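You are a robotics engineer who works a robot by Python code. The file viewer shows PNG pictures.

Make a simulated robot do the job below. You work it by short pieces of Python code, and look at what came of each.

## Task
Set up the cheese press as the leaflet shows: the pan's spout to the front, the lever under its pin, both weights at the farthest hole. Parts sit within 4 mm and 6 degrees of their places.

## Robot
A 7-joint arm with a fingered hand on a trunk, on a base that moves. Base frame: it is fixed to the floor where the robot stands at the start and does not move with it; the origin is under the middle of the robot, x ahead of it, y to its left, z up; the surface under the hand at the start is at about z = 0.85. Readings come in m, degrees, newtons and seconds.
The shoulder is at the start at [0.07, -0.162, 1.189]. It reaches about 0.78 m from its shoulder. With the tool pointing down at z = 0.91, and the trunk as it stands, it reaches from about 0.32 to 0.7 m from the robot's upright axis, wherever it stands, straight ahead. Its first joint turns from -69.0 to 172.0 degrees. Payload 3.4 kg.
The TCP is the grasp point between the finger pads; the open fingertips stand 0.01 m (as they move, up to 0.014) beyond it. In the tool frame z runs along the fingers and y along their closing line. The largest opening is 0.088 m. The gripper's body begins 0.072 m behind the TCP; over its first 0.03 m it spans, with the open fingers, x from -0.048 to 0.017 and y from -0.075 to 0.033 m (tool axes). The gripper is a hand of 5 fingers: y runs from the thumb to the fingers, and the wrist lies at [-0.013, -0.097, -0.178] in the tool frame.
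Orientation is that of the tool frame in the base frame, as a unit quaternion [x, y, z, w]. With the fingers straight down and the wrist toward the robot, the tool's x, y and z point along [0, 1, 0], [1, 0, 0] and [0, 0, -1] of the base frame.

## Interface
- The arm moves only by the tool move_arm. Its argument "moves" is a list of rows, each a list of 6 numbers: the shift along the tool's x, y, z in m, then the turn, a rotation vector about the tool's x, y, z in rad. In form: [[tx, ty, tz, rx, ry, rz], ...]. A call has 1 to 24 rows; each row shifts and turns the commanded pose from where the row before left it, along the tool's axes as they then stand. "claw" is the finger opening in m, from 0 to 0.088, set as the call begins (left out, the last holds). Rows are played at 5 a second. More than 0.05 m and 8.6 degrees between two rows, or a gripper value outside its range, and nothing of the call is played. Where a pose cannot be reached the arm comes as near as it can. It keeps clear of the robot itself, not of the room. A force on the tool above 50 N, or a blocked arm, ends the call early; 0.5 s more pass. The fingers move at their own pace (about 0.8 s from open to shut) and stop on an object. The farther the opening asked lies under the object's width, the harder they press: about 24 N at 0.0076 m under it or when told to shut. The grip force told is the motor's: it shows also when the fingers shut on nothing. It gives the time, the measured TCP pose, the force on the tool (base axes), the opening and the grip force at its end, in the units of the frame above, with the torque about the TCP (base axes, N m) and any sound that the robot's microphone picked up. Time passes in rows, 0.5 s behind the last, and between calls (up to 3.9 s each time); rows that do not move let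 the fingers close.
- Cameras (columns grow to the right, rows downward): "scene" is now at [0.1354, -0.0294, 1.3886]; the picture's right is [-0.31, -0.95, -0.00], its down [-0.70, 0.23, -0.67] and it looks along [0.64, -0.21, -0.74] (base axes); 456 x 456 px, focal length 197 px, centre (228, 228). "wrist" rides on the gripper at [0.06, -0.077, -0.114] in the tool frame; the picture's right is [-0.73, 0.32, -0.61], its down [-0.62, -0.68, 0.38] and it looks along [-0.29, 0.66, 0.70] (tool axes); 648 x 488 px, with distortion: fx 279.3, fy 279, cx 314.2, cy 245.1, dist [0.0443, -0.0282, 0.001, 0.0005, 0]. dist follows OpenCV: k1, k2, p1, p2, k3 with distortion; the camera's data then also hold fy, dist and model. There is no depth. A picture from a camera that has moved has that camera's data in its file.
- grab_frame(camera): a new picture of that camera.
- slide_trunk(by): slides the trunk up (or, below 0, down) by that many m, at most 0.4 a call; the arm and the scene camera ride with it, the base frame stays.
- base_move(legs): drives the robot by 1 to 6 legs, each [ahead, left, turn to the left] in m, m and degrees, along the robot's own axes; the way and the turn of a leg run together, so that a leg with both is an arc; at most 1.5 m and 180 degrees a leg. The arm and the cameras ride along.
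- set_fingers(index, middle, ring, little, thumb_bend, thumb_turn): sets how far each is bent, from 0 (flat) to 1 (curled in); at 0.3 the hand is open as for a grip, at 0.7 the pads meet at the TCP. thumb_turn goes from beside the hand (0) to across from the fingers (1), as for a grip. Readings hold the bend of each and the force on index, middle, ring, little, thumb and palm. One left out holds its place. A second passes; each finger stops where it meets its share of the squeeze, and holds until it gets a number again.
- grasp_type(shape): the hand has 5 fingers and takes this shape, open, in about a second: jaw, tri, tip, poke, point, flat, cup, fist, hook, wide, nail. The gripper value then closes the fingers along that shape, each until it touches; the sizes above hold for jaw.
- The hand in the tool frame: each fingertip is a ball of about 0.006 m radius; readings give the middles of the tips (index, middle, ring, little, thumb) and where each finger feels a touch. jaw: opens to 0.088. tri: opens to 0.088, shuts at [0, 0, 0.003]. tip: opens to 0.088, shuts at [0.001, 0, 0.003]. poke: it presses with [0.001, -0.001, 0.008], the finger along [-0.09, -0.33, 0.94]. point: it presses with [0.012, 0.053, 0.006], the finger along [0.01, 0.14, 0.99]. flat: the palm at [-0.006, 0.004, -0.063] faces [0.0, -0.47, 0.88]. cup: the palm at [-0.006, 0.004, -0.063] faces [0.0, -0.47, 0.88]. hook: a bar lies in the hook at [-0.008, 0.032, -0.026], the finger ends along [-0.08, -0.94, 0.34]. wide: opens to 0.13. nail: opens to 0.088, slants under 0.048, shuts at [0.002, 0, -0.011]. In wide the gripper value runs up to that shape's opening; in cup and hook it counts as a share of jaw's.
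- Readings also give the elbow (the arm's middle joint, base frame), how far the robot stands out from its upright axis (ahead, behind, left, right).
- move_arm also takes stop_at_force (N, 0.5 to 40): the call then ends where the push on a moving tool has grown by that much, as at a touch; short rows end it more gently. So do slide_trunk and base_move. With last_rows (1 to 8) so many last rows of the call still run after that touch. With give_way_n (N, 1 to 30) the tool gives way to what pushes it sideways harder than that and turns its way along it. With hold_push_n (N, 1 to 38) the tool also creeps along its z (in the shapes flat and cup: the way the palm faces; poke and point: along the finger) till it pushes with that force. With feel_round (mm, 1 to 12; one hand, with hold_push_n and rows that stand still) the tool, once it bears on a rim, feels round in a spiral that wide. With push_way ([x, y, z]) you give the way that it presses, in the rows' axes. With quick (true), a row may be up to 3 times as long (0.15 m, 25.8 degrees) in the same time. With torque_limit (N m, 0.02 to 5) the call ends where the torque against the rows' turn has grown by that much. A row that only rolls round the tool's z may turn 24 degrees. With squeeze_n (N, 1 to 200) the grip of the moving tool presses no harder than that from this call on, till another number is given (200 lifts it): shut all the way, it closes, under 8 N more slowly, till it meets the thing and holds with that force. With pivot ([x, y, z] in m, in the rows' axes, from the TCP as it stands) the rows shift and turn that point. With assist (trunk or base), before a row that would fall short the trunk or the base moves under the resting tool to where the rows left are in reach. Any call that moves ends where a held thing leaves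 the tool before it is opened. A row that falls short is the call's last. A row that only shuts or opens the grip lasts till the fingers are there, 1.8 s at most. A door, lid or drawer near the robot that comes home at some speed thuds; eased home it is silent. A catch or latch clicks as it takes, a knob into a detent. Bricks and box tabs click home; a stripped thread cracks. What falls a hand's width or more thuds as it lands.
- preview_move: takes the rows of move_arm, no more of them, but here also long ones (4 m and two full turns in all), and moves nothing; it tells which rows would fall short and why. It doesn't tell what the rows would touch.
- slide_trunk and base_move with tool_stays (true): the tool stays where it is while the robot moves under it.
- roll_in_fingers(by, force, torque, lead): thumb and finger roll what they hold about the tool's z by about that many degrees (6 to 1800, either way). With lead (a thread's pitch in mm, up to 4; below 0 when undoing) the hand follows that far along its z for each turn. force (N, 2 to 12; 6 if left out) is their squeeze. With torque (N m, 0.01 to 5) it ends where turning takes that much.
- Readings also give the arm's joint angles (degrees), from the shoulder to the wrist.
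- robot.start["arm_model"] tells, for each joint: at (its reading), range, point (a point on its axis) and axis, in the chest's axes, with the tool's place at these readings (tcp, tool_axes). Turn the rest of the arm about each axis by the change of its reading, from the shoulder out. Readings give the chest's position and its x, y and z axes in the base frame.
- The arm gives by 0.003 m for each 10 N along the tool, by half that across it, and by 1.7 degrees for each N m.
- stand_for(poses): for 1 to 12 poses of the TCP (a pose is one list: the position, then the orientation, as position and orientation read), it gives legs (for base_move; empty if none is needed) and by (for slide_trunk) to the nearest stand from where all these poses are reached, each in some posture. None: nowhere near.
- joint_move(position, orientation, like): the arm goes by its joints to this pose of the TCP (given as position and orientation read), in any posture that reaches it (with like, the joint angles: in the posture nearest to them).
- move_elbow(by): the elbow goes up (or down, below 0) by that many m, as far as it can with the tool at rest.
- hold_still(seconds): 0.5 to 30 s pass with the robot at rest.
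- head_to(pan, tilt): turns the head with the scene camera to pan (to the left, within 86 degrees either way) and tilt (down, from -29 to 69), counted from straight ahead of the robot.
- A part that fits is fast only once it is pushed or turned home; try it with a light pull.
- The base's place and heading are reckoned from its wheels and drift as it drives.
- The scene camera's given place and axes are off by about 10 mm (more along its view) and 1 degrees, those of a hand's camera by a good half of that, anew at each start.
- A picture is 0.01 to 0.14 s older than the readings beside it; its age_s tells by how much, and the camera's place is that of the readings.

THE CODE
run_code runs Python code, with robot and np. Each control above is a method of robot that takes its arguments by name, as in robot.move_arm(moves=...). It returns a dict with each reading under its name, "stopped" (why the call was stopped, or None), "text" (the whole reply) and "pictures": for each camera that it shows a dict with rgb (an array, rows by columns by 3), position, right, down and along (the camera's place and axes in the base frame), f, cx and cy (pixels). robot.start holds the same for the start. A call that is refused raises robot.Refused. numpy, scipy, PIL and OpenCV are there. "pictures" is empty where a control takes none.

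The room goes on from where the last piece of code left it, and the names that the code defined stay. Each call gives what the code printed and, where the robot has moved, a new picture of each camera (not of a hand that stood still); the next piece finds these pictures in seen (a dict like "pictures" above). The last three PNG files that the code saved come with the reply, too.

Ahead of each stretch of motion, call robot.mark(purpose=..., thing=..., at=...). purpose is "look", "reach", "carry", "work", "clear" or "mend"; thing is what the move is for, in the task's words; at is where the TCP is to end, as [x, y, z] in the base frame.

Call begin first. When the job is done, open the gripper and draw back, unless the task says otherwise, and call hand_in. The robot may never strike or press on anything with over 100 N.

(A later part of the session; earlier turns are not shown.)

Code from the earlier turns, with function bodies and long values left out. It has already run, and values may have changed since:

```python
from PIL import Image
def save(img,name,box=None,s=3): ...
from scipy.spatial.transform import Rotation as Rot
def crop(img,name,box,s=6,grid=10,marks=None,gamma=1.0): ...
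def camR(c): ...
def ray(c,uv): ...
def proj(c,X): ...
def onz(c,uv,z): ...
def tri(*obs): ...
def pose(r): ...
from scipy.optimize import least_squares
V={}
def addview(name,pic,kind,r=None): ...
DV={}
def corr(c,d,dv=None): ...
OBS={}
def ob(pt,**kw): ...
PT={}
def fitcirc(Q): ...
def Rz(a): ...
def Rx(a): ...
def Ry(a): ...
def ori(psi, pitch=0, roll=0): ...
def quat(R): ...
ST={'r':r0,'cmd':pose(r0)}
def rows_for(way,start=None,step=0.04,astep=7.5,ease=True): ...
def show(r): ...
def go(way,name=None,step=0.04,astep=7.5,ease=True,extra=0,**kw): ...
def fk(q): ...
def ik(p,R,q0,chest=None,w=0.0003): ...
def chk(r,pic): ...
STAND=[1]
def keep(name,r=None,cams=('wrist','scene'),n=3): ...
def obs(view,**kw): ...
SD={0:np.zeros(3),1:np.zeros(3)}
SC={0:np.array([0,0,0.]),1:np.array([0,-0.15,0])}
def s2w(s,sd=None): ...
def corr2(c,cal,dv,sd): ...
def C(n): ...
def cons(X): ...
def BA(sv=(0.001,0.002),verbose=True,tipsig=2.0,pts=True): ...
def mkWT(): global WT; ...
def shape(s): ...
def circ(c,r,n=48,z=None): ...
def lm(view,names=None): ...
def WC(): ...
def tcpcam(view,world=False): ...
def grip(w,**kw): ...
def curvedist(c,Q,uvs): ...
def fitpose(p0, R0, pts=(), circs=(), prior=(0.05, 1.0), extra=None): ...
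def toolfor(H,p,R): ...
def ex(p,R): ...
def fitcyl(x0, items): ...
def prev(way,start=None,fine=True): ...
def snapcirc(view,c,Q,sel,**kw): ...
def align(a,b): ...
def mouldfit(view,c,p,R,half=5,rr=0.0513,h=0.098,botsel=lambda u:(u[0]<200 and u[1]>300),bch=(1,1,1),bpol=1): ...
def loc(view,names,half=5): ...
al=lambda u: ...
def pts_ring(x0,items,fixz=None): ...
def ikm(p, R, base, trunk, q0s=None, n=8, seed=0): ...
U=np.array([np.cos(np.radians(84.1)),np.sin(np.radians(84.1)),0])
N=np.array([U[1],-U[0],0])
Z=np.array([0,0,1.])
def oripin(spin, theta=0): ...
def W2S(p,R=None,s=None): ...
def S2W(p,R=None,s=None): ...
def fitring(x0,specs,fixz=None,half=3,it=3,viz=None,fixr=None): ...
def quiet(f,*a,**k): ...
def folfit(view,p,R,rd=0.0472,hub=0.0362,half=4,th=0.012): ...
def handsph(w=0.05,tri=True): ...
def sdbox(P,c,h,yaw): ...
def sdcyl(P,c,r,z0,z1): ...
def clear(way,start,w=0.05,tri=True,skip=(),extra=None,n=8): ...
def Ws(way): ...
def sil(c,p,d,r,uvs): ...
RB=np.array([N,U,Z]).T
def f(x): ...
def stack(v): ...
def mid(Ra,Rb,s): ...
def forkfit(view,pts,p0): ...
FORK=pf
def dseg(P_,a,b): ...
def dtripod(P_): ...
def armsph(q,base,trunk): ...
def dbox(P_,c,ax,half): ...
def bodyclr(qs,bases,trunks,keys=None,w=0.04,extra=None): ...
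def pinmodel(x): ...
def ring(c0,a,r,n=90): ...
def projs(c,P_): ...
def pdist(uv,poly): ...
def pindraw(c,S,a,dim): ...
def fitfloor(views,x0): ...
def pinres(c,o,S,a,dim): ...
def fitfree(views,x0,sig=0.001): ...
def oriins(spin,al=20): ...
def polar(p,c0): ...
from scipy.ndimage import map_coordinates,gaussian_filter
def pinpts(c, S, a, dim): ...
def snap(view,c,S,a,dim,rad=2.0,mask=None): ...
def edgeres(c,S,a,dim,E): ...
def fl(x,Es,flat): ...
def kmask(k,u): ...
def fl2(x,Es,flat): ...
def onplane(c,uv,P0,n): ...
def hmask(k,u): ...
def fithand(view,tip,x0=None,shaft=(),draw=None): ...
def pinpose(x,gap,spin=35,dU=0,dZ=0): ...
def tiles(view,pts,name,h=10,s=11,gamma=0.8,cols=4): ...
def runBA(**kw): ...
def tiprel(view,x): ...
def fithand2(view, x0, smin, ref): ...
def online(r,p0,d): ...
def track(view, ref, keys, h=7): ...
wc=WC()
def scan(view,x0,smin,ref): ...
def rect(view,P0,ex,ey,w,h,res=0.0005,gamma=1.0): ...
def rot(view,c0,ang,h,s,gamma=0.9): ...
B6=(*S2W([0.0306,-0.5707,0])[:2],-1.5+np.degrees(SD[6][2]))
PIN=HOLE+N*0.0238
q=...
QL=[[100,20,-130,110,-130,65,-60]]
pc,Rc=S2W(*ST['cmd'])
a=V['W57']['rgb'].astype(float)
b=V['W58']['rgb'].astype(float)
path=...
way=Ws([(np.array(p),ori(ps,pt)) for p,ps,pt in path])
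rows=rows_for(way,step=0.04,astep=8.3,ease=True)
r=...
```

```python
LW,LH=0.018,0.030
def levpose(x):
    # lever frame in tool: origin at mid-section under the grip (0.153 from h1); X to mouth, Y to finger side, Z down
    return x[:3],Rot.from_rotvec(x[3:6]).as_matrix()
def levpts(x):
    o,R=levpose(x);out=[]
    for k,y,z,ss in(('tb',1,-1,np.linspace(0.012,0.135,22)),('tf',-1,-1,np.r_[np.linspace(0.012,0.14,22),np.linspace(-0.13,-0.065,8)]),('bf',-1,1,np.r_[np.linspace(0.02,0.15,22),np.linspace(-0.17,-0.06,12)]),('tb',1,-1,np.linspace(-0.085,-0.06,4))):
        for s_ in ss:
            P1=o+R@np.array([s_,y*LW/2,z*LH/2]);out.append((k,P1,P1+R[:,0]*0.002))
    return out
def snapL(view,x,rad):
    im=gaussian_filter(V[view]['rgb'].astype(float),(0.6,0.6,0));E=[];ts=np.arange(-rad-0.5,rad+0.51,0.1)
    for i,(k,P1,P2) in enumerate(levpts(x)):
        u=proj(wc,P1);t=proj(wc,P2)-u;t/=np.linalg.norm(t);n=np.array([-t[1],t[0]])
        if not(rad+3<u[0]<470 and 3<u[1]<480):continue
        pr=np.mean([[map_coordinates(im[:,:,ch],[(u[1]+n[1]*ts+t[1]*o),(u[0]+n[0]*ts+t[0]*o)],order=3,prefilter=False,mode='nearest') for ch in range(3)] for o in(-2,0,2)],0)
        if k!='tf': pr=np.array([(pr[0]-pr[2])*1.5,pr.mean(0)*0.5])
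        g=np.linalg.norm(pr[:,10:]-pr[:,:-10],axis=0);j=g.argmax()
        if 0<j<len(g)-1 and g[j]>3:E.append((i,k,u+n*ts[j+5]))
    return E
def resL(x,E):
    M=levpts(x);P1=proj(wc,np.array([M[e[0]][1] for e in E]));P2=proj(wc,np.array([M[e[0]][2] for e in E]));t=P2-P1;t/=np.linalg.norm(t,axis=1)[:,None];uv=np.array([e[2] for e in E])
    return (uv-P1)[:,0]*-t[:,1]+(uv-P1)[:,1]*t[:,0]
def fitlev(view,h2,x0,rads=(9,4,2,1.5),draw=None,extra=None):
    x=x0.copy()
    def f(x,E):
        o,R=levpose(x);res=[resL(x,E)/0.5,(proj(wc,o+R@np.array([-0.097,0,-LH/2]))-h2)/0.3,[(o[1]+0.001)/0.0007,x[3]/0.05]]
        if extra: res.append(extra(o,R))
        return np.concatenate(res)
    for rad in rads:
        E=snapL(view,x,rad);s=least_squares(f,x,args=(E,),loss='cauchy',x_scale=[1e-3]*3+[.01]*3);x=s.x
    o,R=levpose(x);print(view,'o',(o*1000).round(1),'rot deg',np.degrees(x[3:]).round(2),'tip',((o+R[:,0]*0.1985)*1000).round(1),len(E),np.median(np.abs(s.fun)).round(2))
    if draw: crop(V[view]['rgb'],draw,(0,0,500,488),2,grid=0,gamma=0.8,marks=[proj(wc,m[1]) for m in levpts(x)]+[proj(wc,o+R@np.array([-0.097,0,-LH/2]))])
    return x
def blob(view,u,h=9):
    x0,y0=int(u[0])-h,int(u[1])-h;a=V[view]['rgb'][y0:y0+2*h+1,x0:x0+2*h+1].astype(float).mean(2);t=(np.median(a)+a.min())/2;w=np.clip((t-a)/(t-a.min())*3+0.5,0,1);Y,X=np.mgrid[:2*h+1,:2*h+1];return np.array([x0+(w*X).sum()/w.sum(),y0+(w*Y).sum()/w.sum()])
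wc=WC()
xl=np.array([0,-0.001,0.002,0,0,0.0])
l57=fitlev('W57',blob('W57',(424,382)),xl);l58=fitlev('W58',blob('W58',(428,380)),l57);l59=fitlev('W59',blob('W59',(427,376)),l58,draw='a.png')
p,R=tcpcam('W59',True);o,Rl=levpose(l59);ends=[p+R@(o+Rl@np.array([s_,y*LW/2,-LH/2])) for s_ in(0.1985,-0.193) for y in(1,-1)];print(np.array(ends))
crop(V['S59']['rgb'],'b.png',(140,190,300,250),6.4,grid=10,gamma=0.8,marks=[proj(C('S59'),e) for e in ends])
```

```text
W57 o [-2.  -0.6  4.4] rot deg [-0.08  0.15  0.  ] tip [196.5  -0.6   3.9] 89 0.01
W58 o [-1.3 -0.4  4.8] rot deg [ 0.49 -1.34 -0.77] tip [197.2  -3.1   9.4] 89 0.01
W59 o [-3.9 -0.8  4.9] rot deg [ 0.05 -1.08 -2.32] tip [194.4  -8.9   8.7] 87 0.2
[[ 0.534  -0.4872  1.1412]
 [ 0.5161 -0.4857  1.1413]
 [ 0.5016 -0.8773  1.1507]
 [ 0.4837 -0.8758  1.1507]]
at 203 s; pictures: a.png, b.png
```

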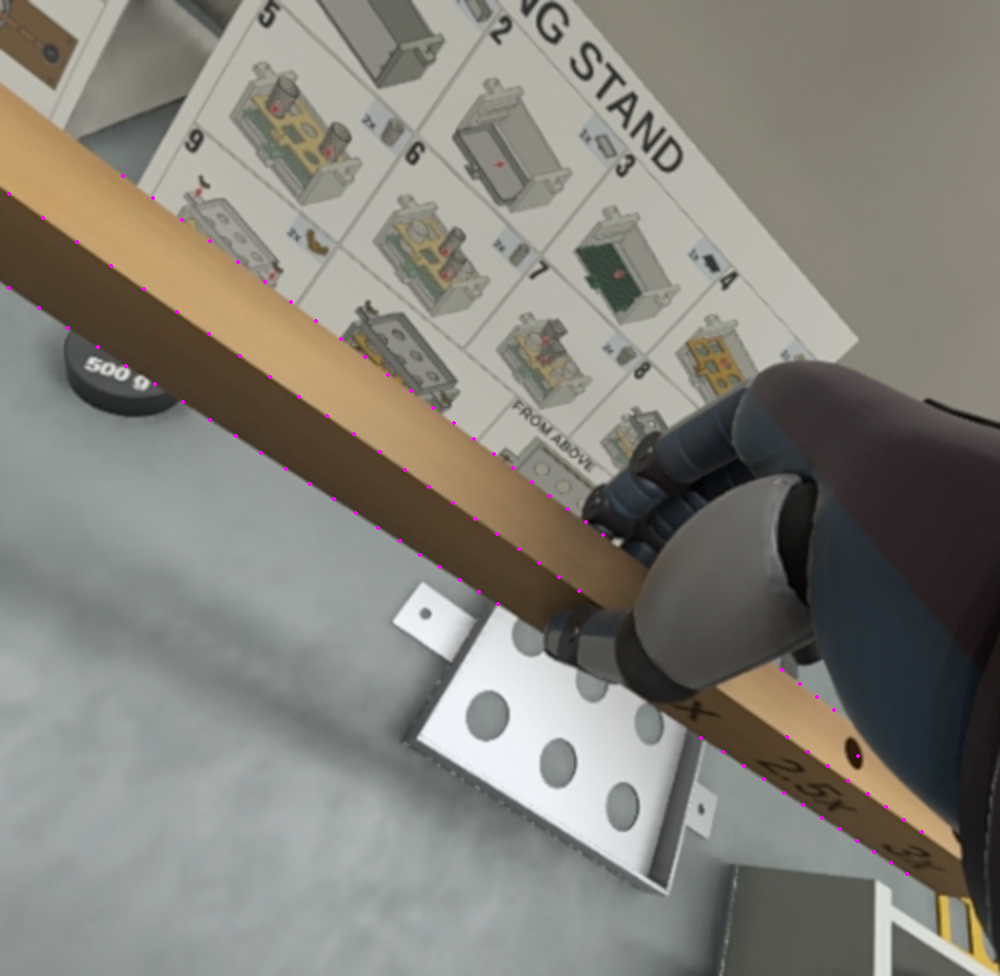

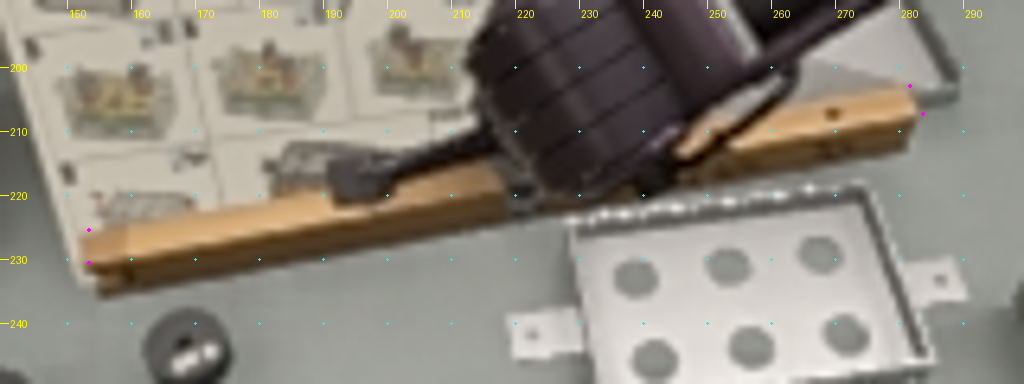

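```python
r=robot.base_move(legs=[[-0.096,0.468,0]]);ST['r']=r;ST['cmd']=pose(r);show(r);print(r['robot x, y, heading'])
STAND[0]=7;SD[7]=SD[5].copy();SC[7]=SC[5].copy();keep('60')
nn=['postFL','postFR','postBR','postBL','scrFL','scrFR','scrBR','bFL','bFR','bBR','sFL','sFR','sBR','pegtop','blkFL','blkBR','tableFL','w1','w2','lfBL']
crop(V['S60']['rgb'],'a.png',(95,185,295,315),5.2,grid=10,gamma=0.8,marks=lm('S60',nn))
crop(V['W60']['rgb'],'b.png',(0,0,500,488),2,grid=20,gamma=0.8,marks=lm('W60',nn))
```

```text
t 206.4 p [ 0.4151 -0.2118  1.1345] err mm [0. 0. 0.] deg [0. 0. 0.] F [-1.1, 0.3, -1.2] T [-0.01, -0.02, -0.05] w 0.0104 g 16.1 ff [9.1, 6.7, 0.0, 0.0, 15.7, 0.1] stopped None
   q [102.8, 33.3, -131.4, 121.7, -140.7, 65.0, -65.4] elbow [0.2749, -0.4183, 1.4657] chest [-0.0555, -0.1031, 1.4239]
   > touch: [[0.0065, 0.0071, 0.0022], [-0.0054, 0.0081, 0.0031], -, -, [-0.0002, -0.0109, 0.0017]]
[-0.0527, -0.1009, -1.0]
at 206 s; pictures: scene, wrist, a.png, b.png
```

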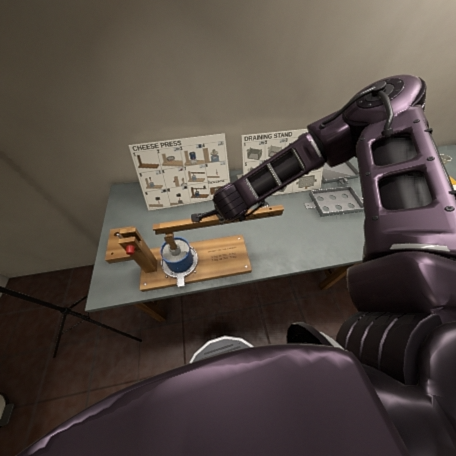

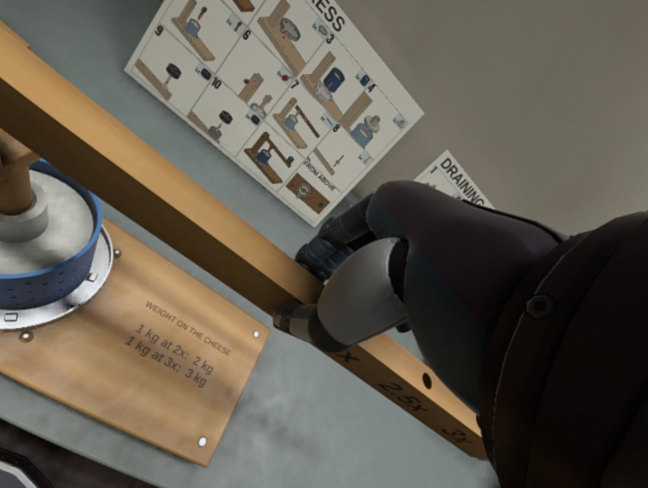

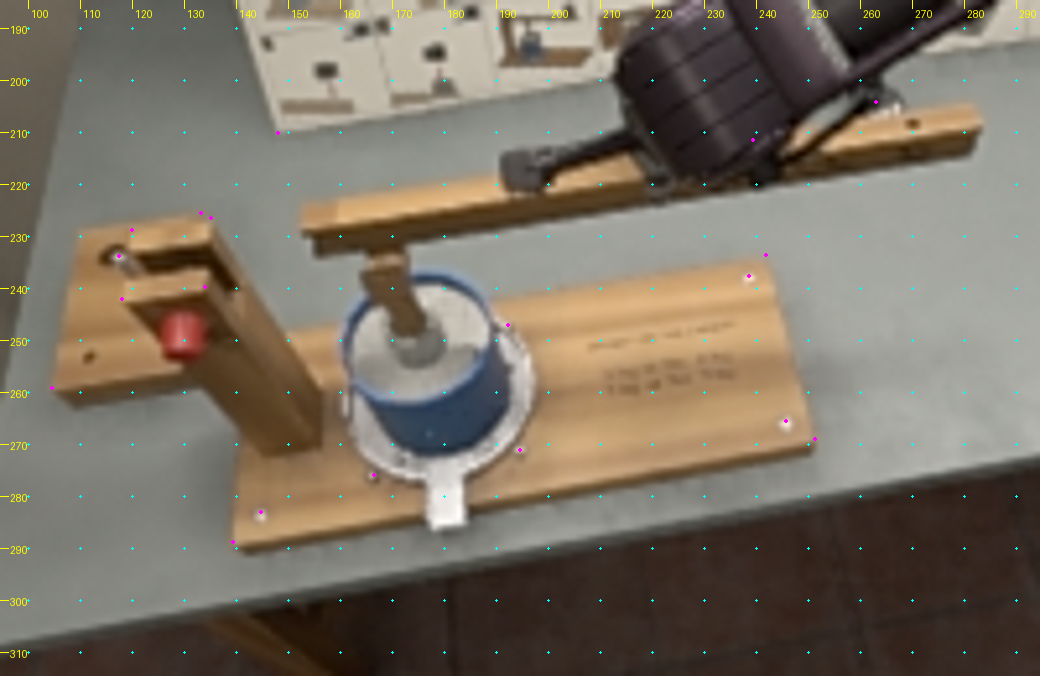

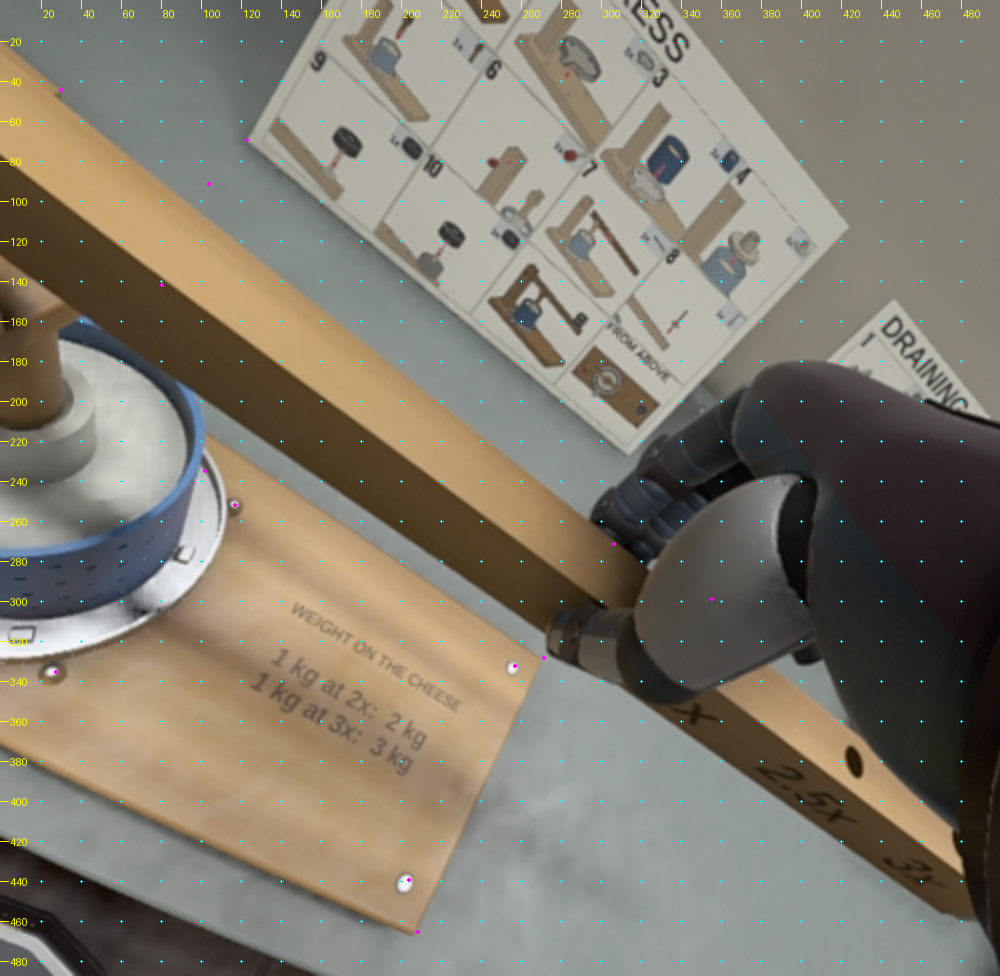

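```python
pw=dict(scrFR=(202.0,441.0),scrBR=(255.7,333.3),sFR=(25.7,336.0),sBR=(116.7,252.5),lfBL=(122.7,69.5),bFR=(206.8,467),bBR=(270.5,329.5),hole2=(426.6,380.3))
tiles('W60',pw,'a.png',h=9,s=12)
ps=dict(scrFL=(144.7,283.6),scrFR=(245.6,266.1),scrBR=(238.6,238.2),sFL=(166.0,276.3),sFR=(194.5,271.6),postFL=(118.0,242.3),postFR=(134.0,240),pegtop=(117.5,233.6),tipB=(152.6,224),tipF=(152.4,229.5),endB=(282,204.6),endF=(283.8,209))
tiles('S60',ps,'b.png',h=7,s=15)
```

```text
at 206 s; pictures: a.png, b.png
```

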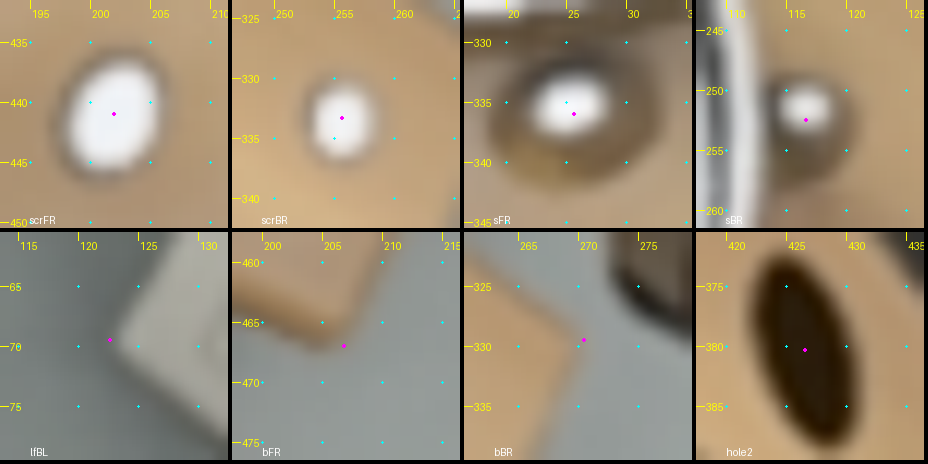

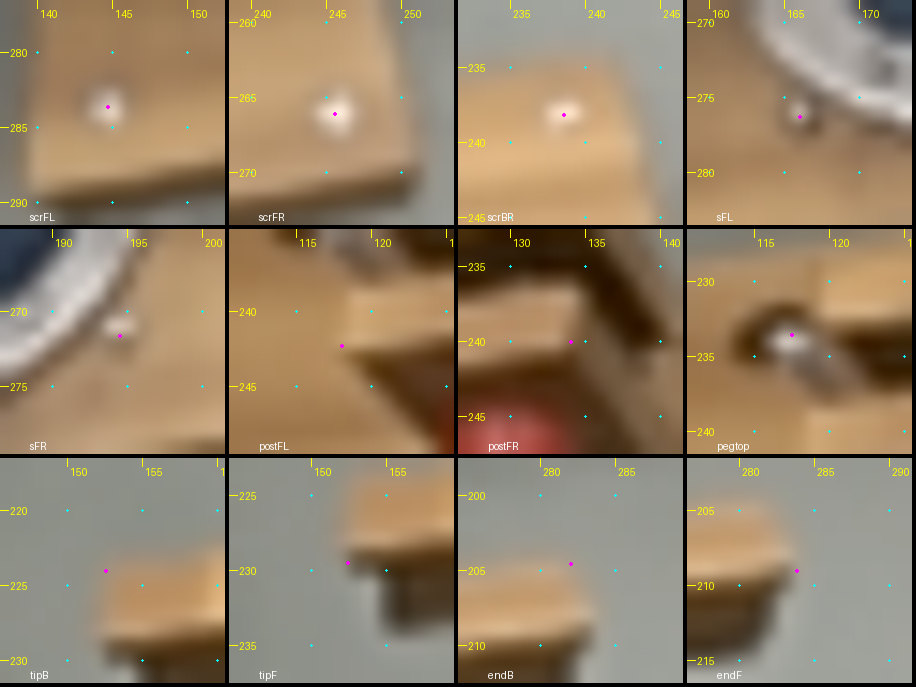

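```python
obs('W60',scrFR=(202.0,441.1),scrBR=(255.7,333.4),sFR=(25.6,335.8),sBR=(116.5,252.1),lfBL=(122.9,69.8),bFR=(206.6,467.3),bBR=(270.6,329.3))
obs('S60',scrFL=(144.6,283.7),scrFR=(245.6,266.0),scrBR=(238.5,238.1),sFL=(165.9,276.3),sFR=(194.5,271.3),postFL=(118.0,242.5),postFR=(134.0,240.2),pegtop=(117.4,234.0))
runBA(verbose=False);wc=WC();print(SD[7],DV['W60']*1000,DV['S60']*1000)
for v in('W60','S60'): print({k:(proj(C(v),PT[k])-OBS[k][v]).round(1).tolist() for k in OBS if v in OBS[k]})
HOLE=PT['hole'].copy();PIN=HOLE+N*0.0238
def levrel(view,x,sv=None):
    p,R=tcpcam(view,True);o,Rl=levpose(x);out={}
    for k,s_ in(('tip',0.1985),('grip',0),('end',-0.193)): out[k]=RB.T@(p+R@(o+Rl[:,0]*s_)-PIN)
    A=RB.T@R@Rl;print(view,{k:(v*1000).round(1).tolist() for k,v in out.items()},'yaw(+N)',np.degrees(A[0,0]).round(2),'pitch',np.degrees(A[2,0]).round(2),'roll',np.degrees(A[2,1]).round(2))
    if sv: print([proj(C(sv),p+R@(o+Rl@np.array([s_,y*LW/2,-LH/2]))).round(1) for s_ in(0.1985,-0.193) for y in(1,-1)])
    return out
l60=fitlev('W60',(426.6,380.3),l58,draw='a.png');levrel('W60',l60,'S60')
print('fork',RB.T@(FORK-PIN)*1000,[(k,(RB.T@(PT[k]-PIN)*1000).round(1)) for k in('slotF','slotB','postFRi','postBRi')])
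```

```text
[-0.0001 -0.0047  0.012 ] [-0.2316 -0.1079  0.1581 -0.3852 -0.3204  0.4263] [ 0.2308  0.0881  0.3104  0.0182 -0.6349 -0.2852]
{'sBR': [-0.5, 0.4], 'sFR': [-0.2, 0.1], 'scrFR': [0.2, -0.1], 'lfBL': [0.3, -0.1], 'bFR': [-0.1, -0.3], 'bBR': [0.3, -0.0], 'scrBR': [0.2, 0.1]}
{'postFL': [-0.1, -0.0], 'postFR': [-0.2, -0.0], 'pegtop': [0.0, -0.0], 'sFL': [0.3, -0.1], 'sFR': [-0.1, 0.2], 'scrFR': [0.0, 0.0], 'scrBR': [0.1, 0.0], 'scrFL': [-0.0, -0.3]}
W60 o [-2.3 -0.5  4.9] rot deg [ 0.91 -1.05 -0.54] tip [196.1  -2.4   8.6] 89 0.05
W60 {'tip': [-4.9, -85.2, 42.3], 'grip': [-4.8, -283.7, 46.6], 'end': [-4.7, -476.6, 50.7]} yaw(+N) -0.03 pitch -1.24 roll -1.01
[array([153.2, 224.1]), array([153., 229.]), array([281.7, 204.7]), array([283.6, 209.1])]
fork [   2.215  -111.8115    7.237 ] [('slotF', array([-10. , -22. , -26.5])), ('slotB', array([ 10.4, -22.2, -25.6])), ('postFRi', array([-10.1, -22.3,  30.3])), ('postBRi', array([ 10.2, -22.3,  30.1]))]
at 206 s; pictures: a.png
```

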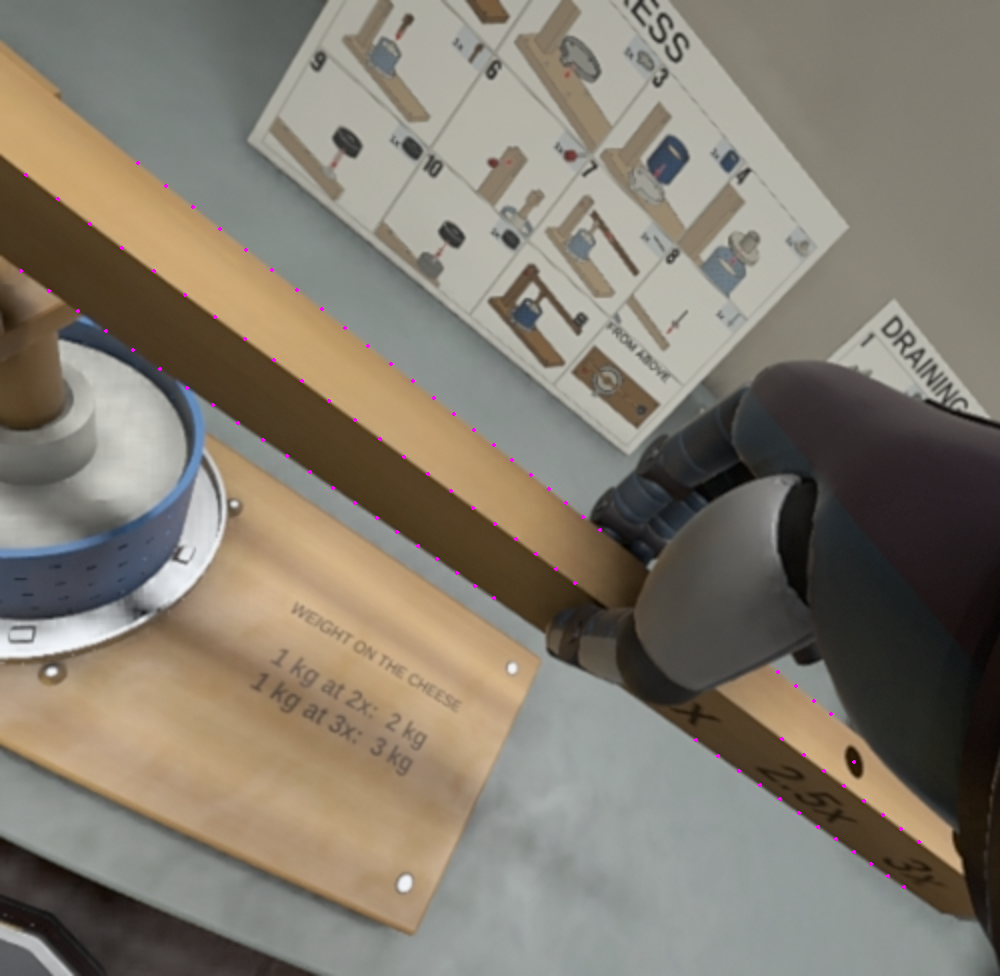

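```python
def levtarget(x,tipU,tipN,tipZ,yaw=0,pitch=0):
    # tool pose (world) that puts the lever's tip at PIN+(tipN,tipU,tipZ); yaw>0: tip toward +N; pitch>0: tip up
    o,Rl=levpose(x);X=U+N*np.tan(np.radians(yaw))+Z*np.tan(np.radians(pitch));X/=np.linalg.norm(X);Y=N-X*(N@X);Y/=np.linalg.norm(Y)
    R=np.array([X,Y,np.cross(X,Y)]).T@Rl.T;return PIN+N*tipN+U*tipU+Z*tipZ-R@(o+Rl[:,0]*0.1985),R
def servo(view,tgt,gain=1.0):
    # shift the commanded pose by what the camera says is left to go
    p,R=tcpcam(view,True);pc,Rc=S2W(*ST['cmd']);return pc+(tgt[0]-p),tgt[1]@R.T@Rc
tg=servo('W60',levtarget(l60,-0.035,0.0003,0.026,yaw=-0.4))
prev(Ws([tg,servo('W60',levtarget(l60,-0.035,0,0.002)),servo('W60',levtarget(l60,0.017,0,0.0))]))
robot.mark(purpose='carry',thing='lever',at=levtarget(l60,0.0155,0,0)[0].tolist())
r=go(Ws([tg]),step=0.015,extra=1);keep('61')
cw=C('W61');pw={k:proj(cw,PT[k]) for k in('scrFR','scrBR','sFR','sBR','lfBL','bFR','sFL')};pw['hole2']=(426.6,380.3);tiles('W61',pw,'a.png',h=9,s=12)
crop(V['W61']['rgb'],'b.png',(0,20,240,260),4,grid=20,gamma=0.7)
```

```text
4 rows: every row is in reach
t 207.8 p [ 0.4269 -0.163   1.1158] err mm [-0.3 -0.2  1.8] deg [-0.2 -0.2 -0.1] F [0.7, 0.1, -1.1] T [0.03, 0.02, -0.04] w 0.0108 g 16.0 ff [8.8, 7.9, 0.0, 0.0, 16.5, 0.0] stopped None
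   q [97.2, 24.7, -128.1, 115.3, -141.6, 67.0, -61.9] elbow [0.2964, -0.3769, 1.445] chest [-0.0551, -0.1009, 1.4242]
   > touch: [[0.0075, 0.0072, 0.0035], [-0.0086, 0.0079, 0.0028], -, -, [-0.0008, -0.0115, 0.0024]]
   > joints allow a turn about the tool's z of: [110.0, -60.0]
at 208 s; pictures: scene, wrist, a.png, b.png
```

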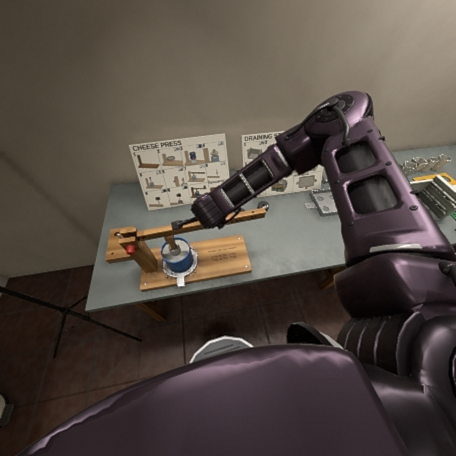

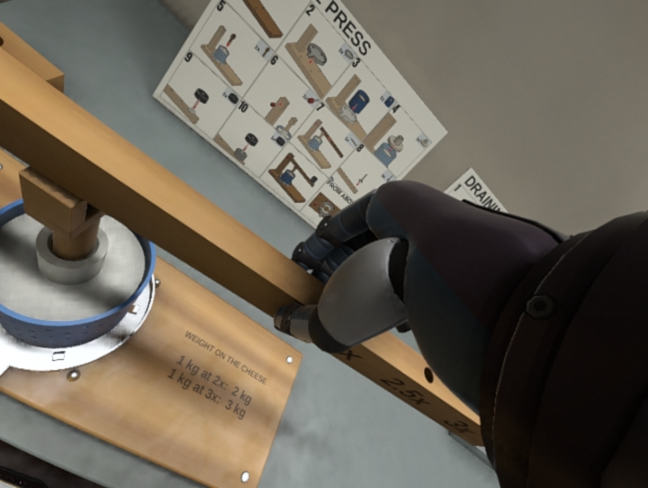

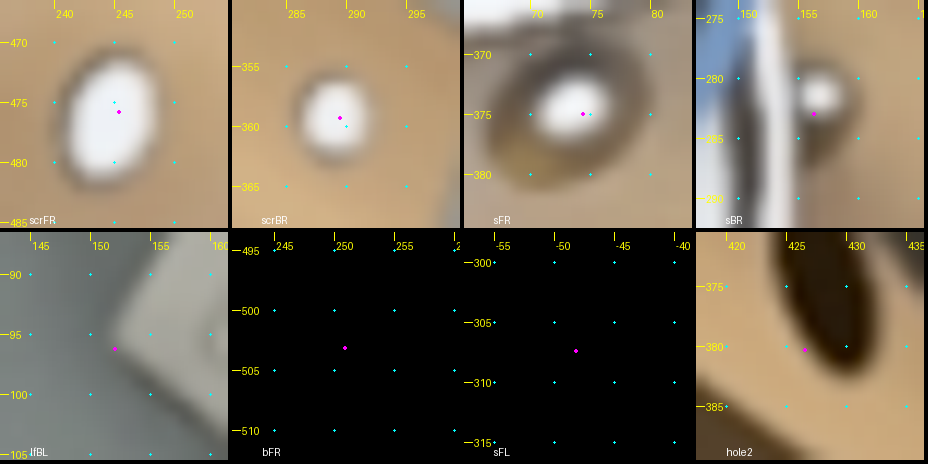

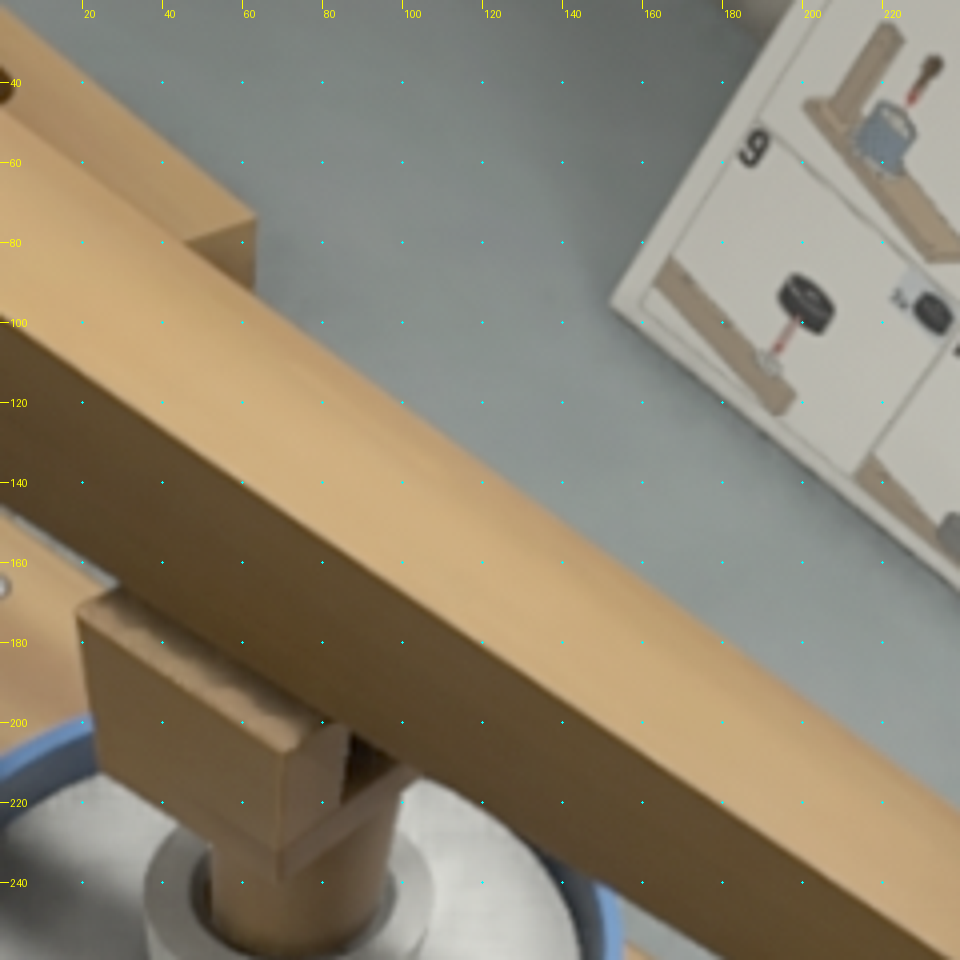

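```python
obs('W61',scrFR=(244.7,476.4),scrBR=(289.1,359.2),sFR=(73.4,374.8),sBR=(156.6,282.4),lfBL=(151.8,95.6),blkBR=(63.6,73.6))
def hole2(view,u0):
    a=V[view]['rgb'].astype(float).mean(2);x0,y0=int(u0[0])-14,int(u0[1])-16;a=a[y0:y0+33,x0:x0+29]
    from scipy.ndimage import label
    t=a.min()+0.45*(np.percentile(a,70)-a.min());lb,n=label(a<t);best=None
    for i in range(1,n+1):
        Y,X=np.nonzero(lb==i);c=np.array([x0+X.mean(),y0+Y.mean()])
        if 40<len(X)<160 and(best is None or np.linalg.norm(c-u0)<np.linalg.norm(best-u0)):best=c
    return best
def track1(view,ref,keys):
    o=track(view,ref,keys,h=4);obs(view,**o);return o
track1('S61','S60',['scrFL','scrFR','scrBR','sFL','sFR','postFL'])
runBA(verbose=False);wc=WC();print(DV['W61']*1000,DV['S61']*1000)
for v in('W61','S61'): print({k:(proj(C(v),PT[k])-OBS[k][v]).round(1).tolist() for k in OBS if v in OBS[k]})
HOLE=PT['hole'].copy();PIN=HOLE+N*0.0238
print(hole2('W60',np.array([427,378])));h=hole2('W61',np.array([427,378]));print(h)
l61=fitlev('W61',h,l59,draw='a.png');levrel('W61',l61,'S61')
cw=C('W61')
for nm,px in(('FL top',(18.3,172.5)),('FR top',(70.5,207.5)),('FR inner',(86.5,199.5))): print(nm,(RB.T@(onz(cw,px,1.0903)-PIN)*1000).round(1))
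crop(V['S61']['rgb'],'b.png',(112,210,192,262),13,grid=5,gamma=0.8)
```

```text
[ 0.1225 -0.3347 -0.7752 -0.7347  0.272   0.333 ] [ 0.1165  0.155   0.0975  0.3387 -0.2208 -0.3351]
{'sBR': [-0.8, 0.2], 'sFR': [0.0, 0.1], 'scrFR': [0.2, -0.3], 'lfBL': [-0.1, -0.1], 'scrBR': [0.2, 0.1], 'blkBR': [0.4, 0.1]}
{'postFL': [-0.0, -0.1], 'sFL': [0.3, -0.2], 'sFR': [-0.8, 0.8], 'scrFR': [0.1, 0.0], 'scrBR': [0.1, -0.1], 'scrFL': [0.0, -0.3]}
[426.5789 380.2421]
[428.3125 374.8021]
W61 o [-2.8 -0.8  4.8] rot deg [ 0.5  -1.54 -2.89] tip [195.4 -10.8  10.1] 86 0.11
W61 {'tip': [-7.9, -35.4, 25.0], 'grip': [1.5, -233.7, 27.6], 'end': [10.6, -426.4, 30.3]} yaw(+N) -2.71 pitch -0.77 roll 0.48
[array([137.8, 230.6]), array([137.7, 235.6]), array([263.9, 207.3]), array([265.7, 211.6])]
FL top [ -17.4 -102.     7.3]
FR top [ -17.2 -124.8    7.3]
FR inner [  -9.8 -125.7    7.3]
at 208 s; pictures: a.png, b.png
```

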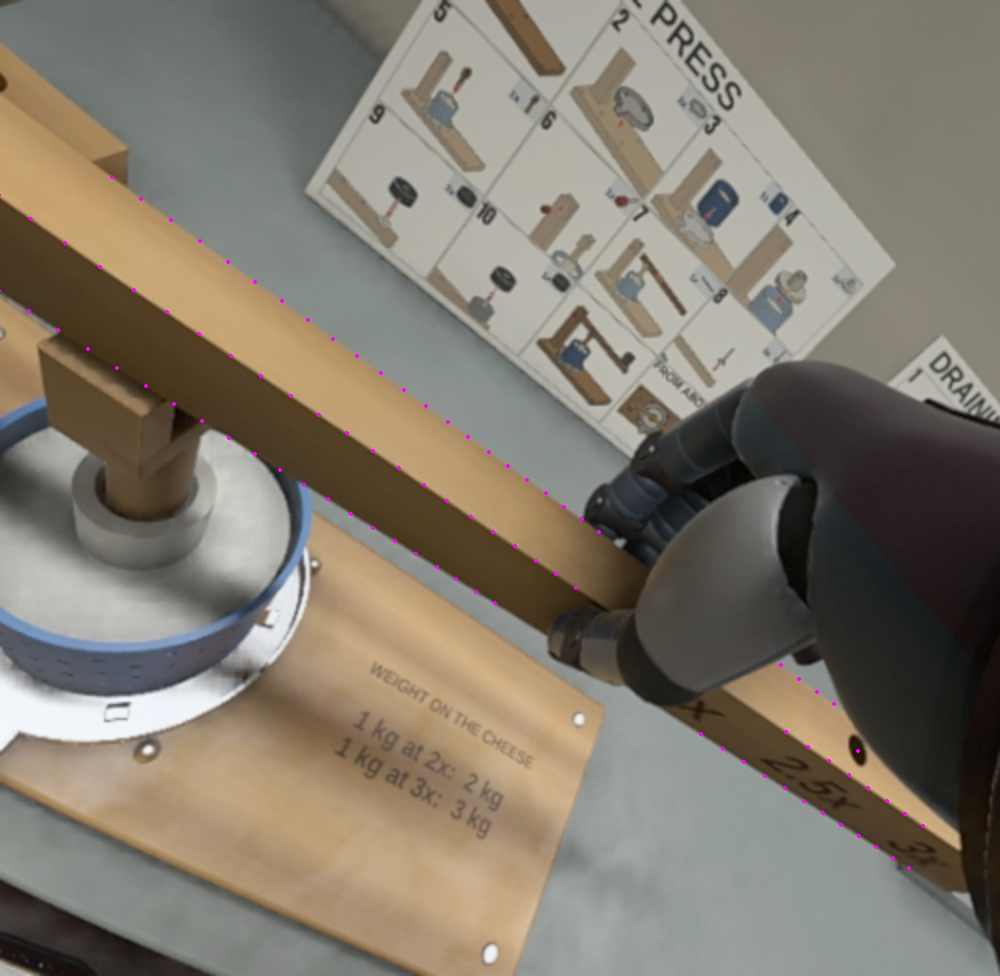

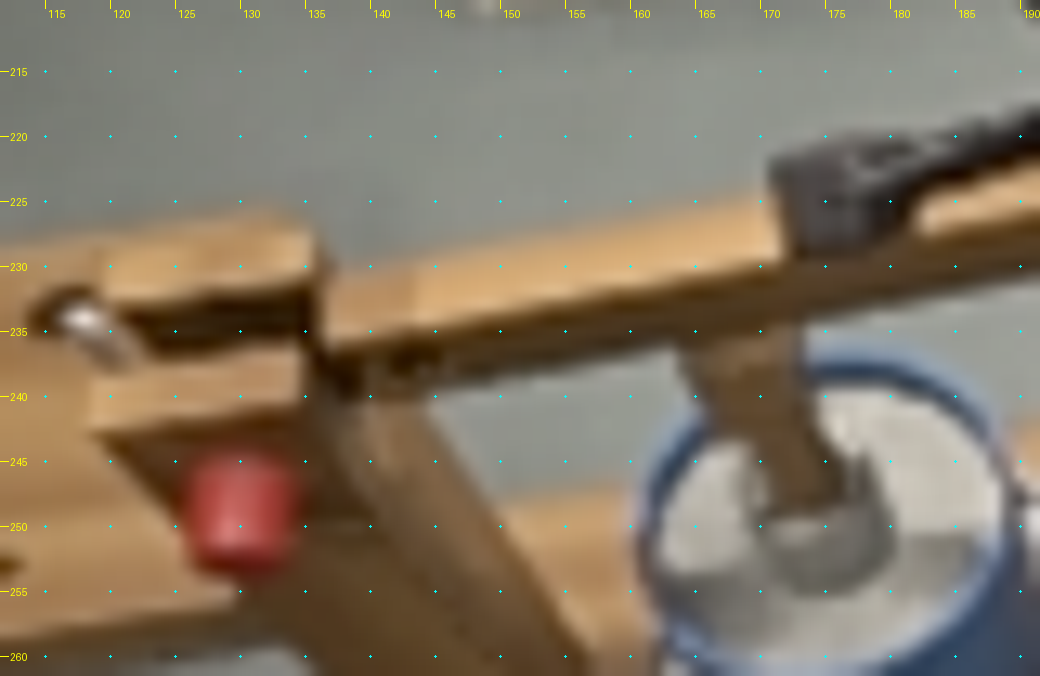

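```python
OBS['sFR'].pop('S61',None)
tg=servo('W61',levtarget(l61,-0.036,0.0002,0.0255,yaw=-0.5))
r=go(Ws([tg]),step=0.004,astep=0.8,extra=1);keep('62')
def levmeas(v,ref,x0,keys=('scrFR','scrBR','sFR','lfBL','blkBR'),skeys=('scrFL','scrFR','scrBR','sFL','postFL')):
    global wc,HOLE,PIN
    cw=C('W'+v);ks=[k for k in keys if 'W'+ref in OBS[k] and (lambda u:5<u[0]<640 and 5<u[1]<482)(proj(cw,PT[k]))]
    track1('W'+v,'W'+ref,ks);track1('S'+v,'S'+ref,[k for k in skeys if 'S'+ref in OBS[k]])
    runBA(verbose=False);wc=WC();HOLE=PT['hole'].copy();PIN=HOLE+N*0.0238
    print({k:(proj(C('W'+v),PT[k])-OBS[k]['W'+v]).round(1).tolist() for k in ks})
    x=fitlev('W'+v,hole2('W'+v,np.array([427,378])),x0);levrel('W'+v,x,'S'+v);return x
l62=levmeas('62','61',l61)
crop(V['W62']['rgb'],'a.png',(0,60,240,300),4,grid=20,gamma=0.7);crop(V['S62']['rgb'],'b.png',(112,210,192,262),13,grid=5,gamma=0.8)
```

```text
t 208.9 p [ 0.4281 -0.1645  1.1126] err mm [ 0.5 -0.7  0.7] deg [-0.2 -0.2 -0.2] F [0.1, 0.5, -0.7] T [0.0, -0.01, 0.01] w 0.0104 g 15.6 ff [8.2, 6.9, 0.1, 0.0, 15.0, 0.0] stopped None
   q [96.6, 24.9, -127.6, 114.6, -140.7, 67.3, -60.6] elbow [0.2958, -0.3766, 1.4412] chest [-0.0552, -0.1011, 1.4242]
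   > touch: [[0.0061, 0.0073, 0.0037], [-0.0084, 0.0079, 0.0032], -, -, [-0.0023, -0.0098, 0.0022]]
   > joints allow a turn about the tool's z of: [110.0, -60.0]
{'scrFR': [-0.1, -0.2], 'scrBR': [-0.0, 0.1], 'sFR': [-0.1, 0.1], 'lfBL': [-0.1, 0.1], 'blkBR': [0.2, -0.2]}
Traceback (most recent call last):
  File "code152", line 11, in <module>
    l62=levmeas('62','61',l61)
  File "code152", line 10, in levmeas
    x=fitlev('W'+v,hole2('W'+v,np.array([427,378])),x0);levrel('W'+v,x,'S'+v);return x
  File "code146", line 31, in fitlev
    E=snapL(view,x,rad);s=least_squares(f,x,args=(E,),loss='cauchy',x_scale=[1e-3]*3+[.01]*3);x=s.x
                          ~~~~~~~~~~~~~^^^^^^^^^^^^^^^^^^^^^^^^^^^^^^^^^^^^^^^^^^^^^^^^^^^^^^
  File "code146", line 27, in f
    o,R=levpose(x);res=[resL(x,E)/0.5,(proj(wc,o+R@np.array([-0.097,0,-LH/2]))-h2)/0.3,[(o[1]+0.001)/0.0007,x[3]/0.05]]
                                       ~~~~~~~~~~~~~~~~~~~~~~~~~~~~~~~~~~~~~~~^~~
TypeError: unsupported operand type(s) for -: 'float' and 'NoneType'
at 209 s; pictures: scene, wrist
```

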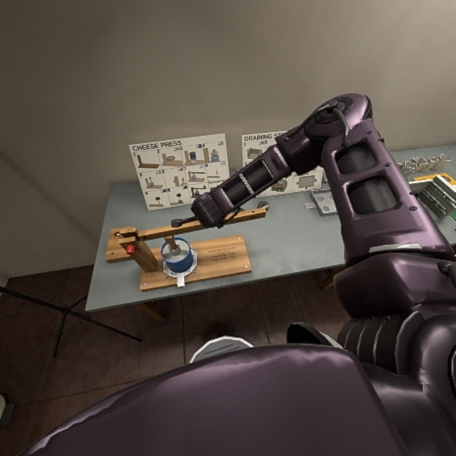

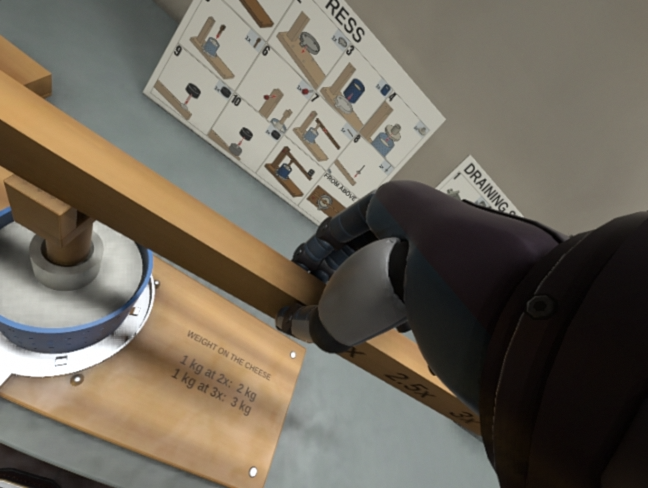

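```python
print(r['fingertips'],V['W61']['tips'][[0,1,4]],V['W60']['tips'][[0,1,4]])
crop(V['W62']['rgb'],'a.png',(260,220,500,450),4,grid=20,gamma=0.6);crop(V['W60']['rgb'],'b.png',(260,220,500,450),4,grid=20,gamma=0.6)
x0=l61.copy();x0[5]-=0.03
l62=fitlev('W62',(432.5,368.3),x0,rads=(14,9,4,2,1.5),draw='c.png');levrel('W62',l62,'S62')
```

```text
[[0.007, 0.0108, 0.0038], [-0.007, 0.0126, 0.0039], [-0.0209, -0.0038, -0.0555], [-0.0311, -0.0045, -0.0598], [-0.0013, -0.0141, 0.0021]] [[ 0.0079  0.0101  0.0038]
 [-0.0086  0.0113  0.0037]
 [-0.0013 -0.0141  0.0021]] [[ 0.006   0.0115  0.0046]
 [-0.0059  0.0109  0.0033]
 [-0.0004 -0.0139  0.0017]]
W62 o [-4.6 -0.3  5. ] rot deg [ 1.88 -2.95 -5.12] tip [192.9 -18.2  15. ] 85 0.16
W62 {'tip': [-5.8, -38.2, 20.7], 'grip': [3.4, -236.5, 25.1], 'end': [12.4, -429.2, 29.4]} yaw(+N) -2.66 pitch -1.28 roll -1.49
[array([139.3, 230.8]), array([139.1, 235.7]), array([264.3, 207.1]), array([266.1, 211.2])]
at 209 s; pictures: a.png, b.png, c.png
```

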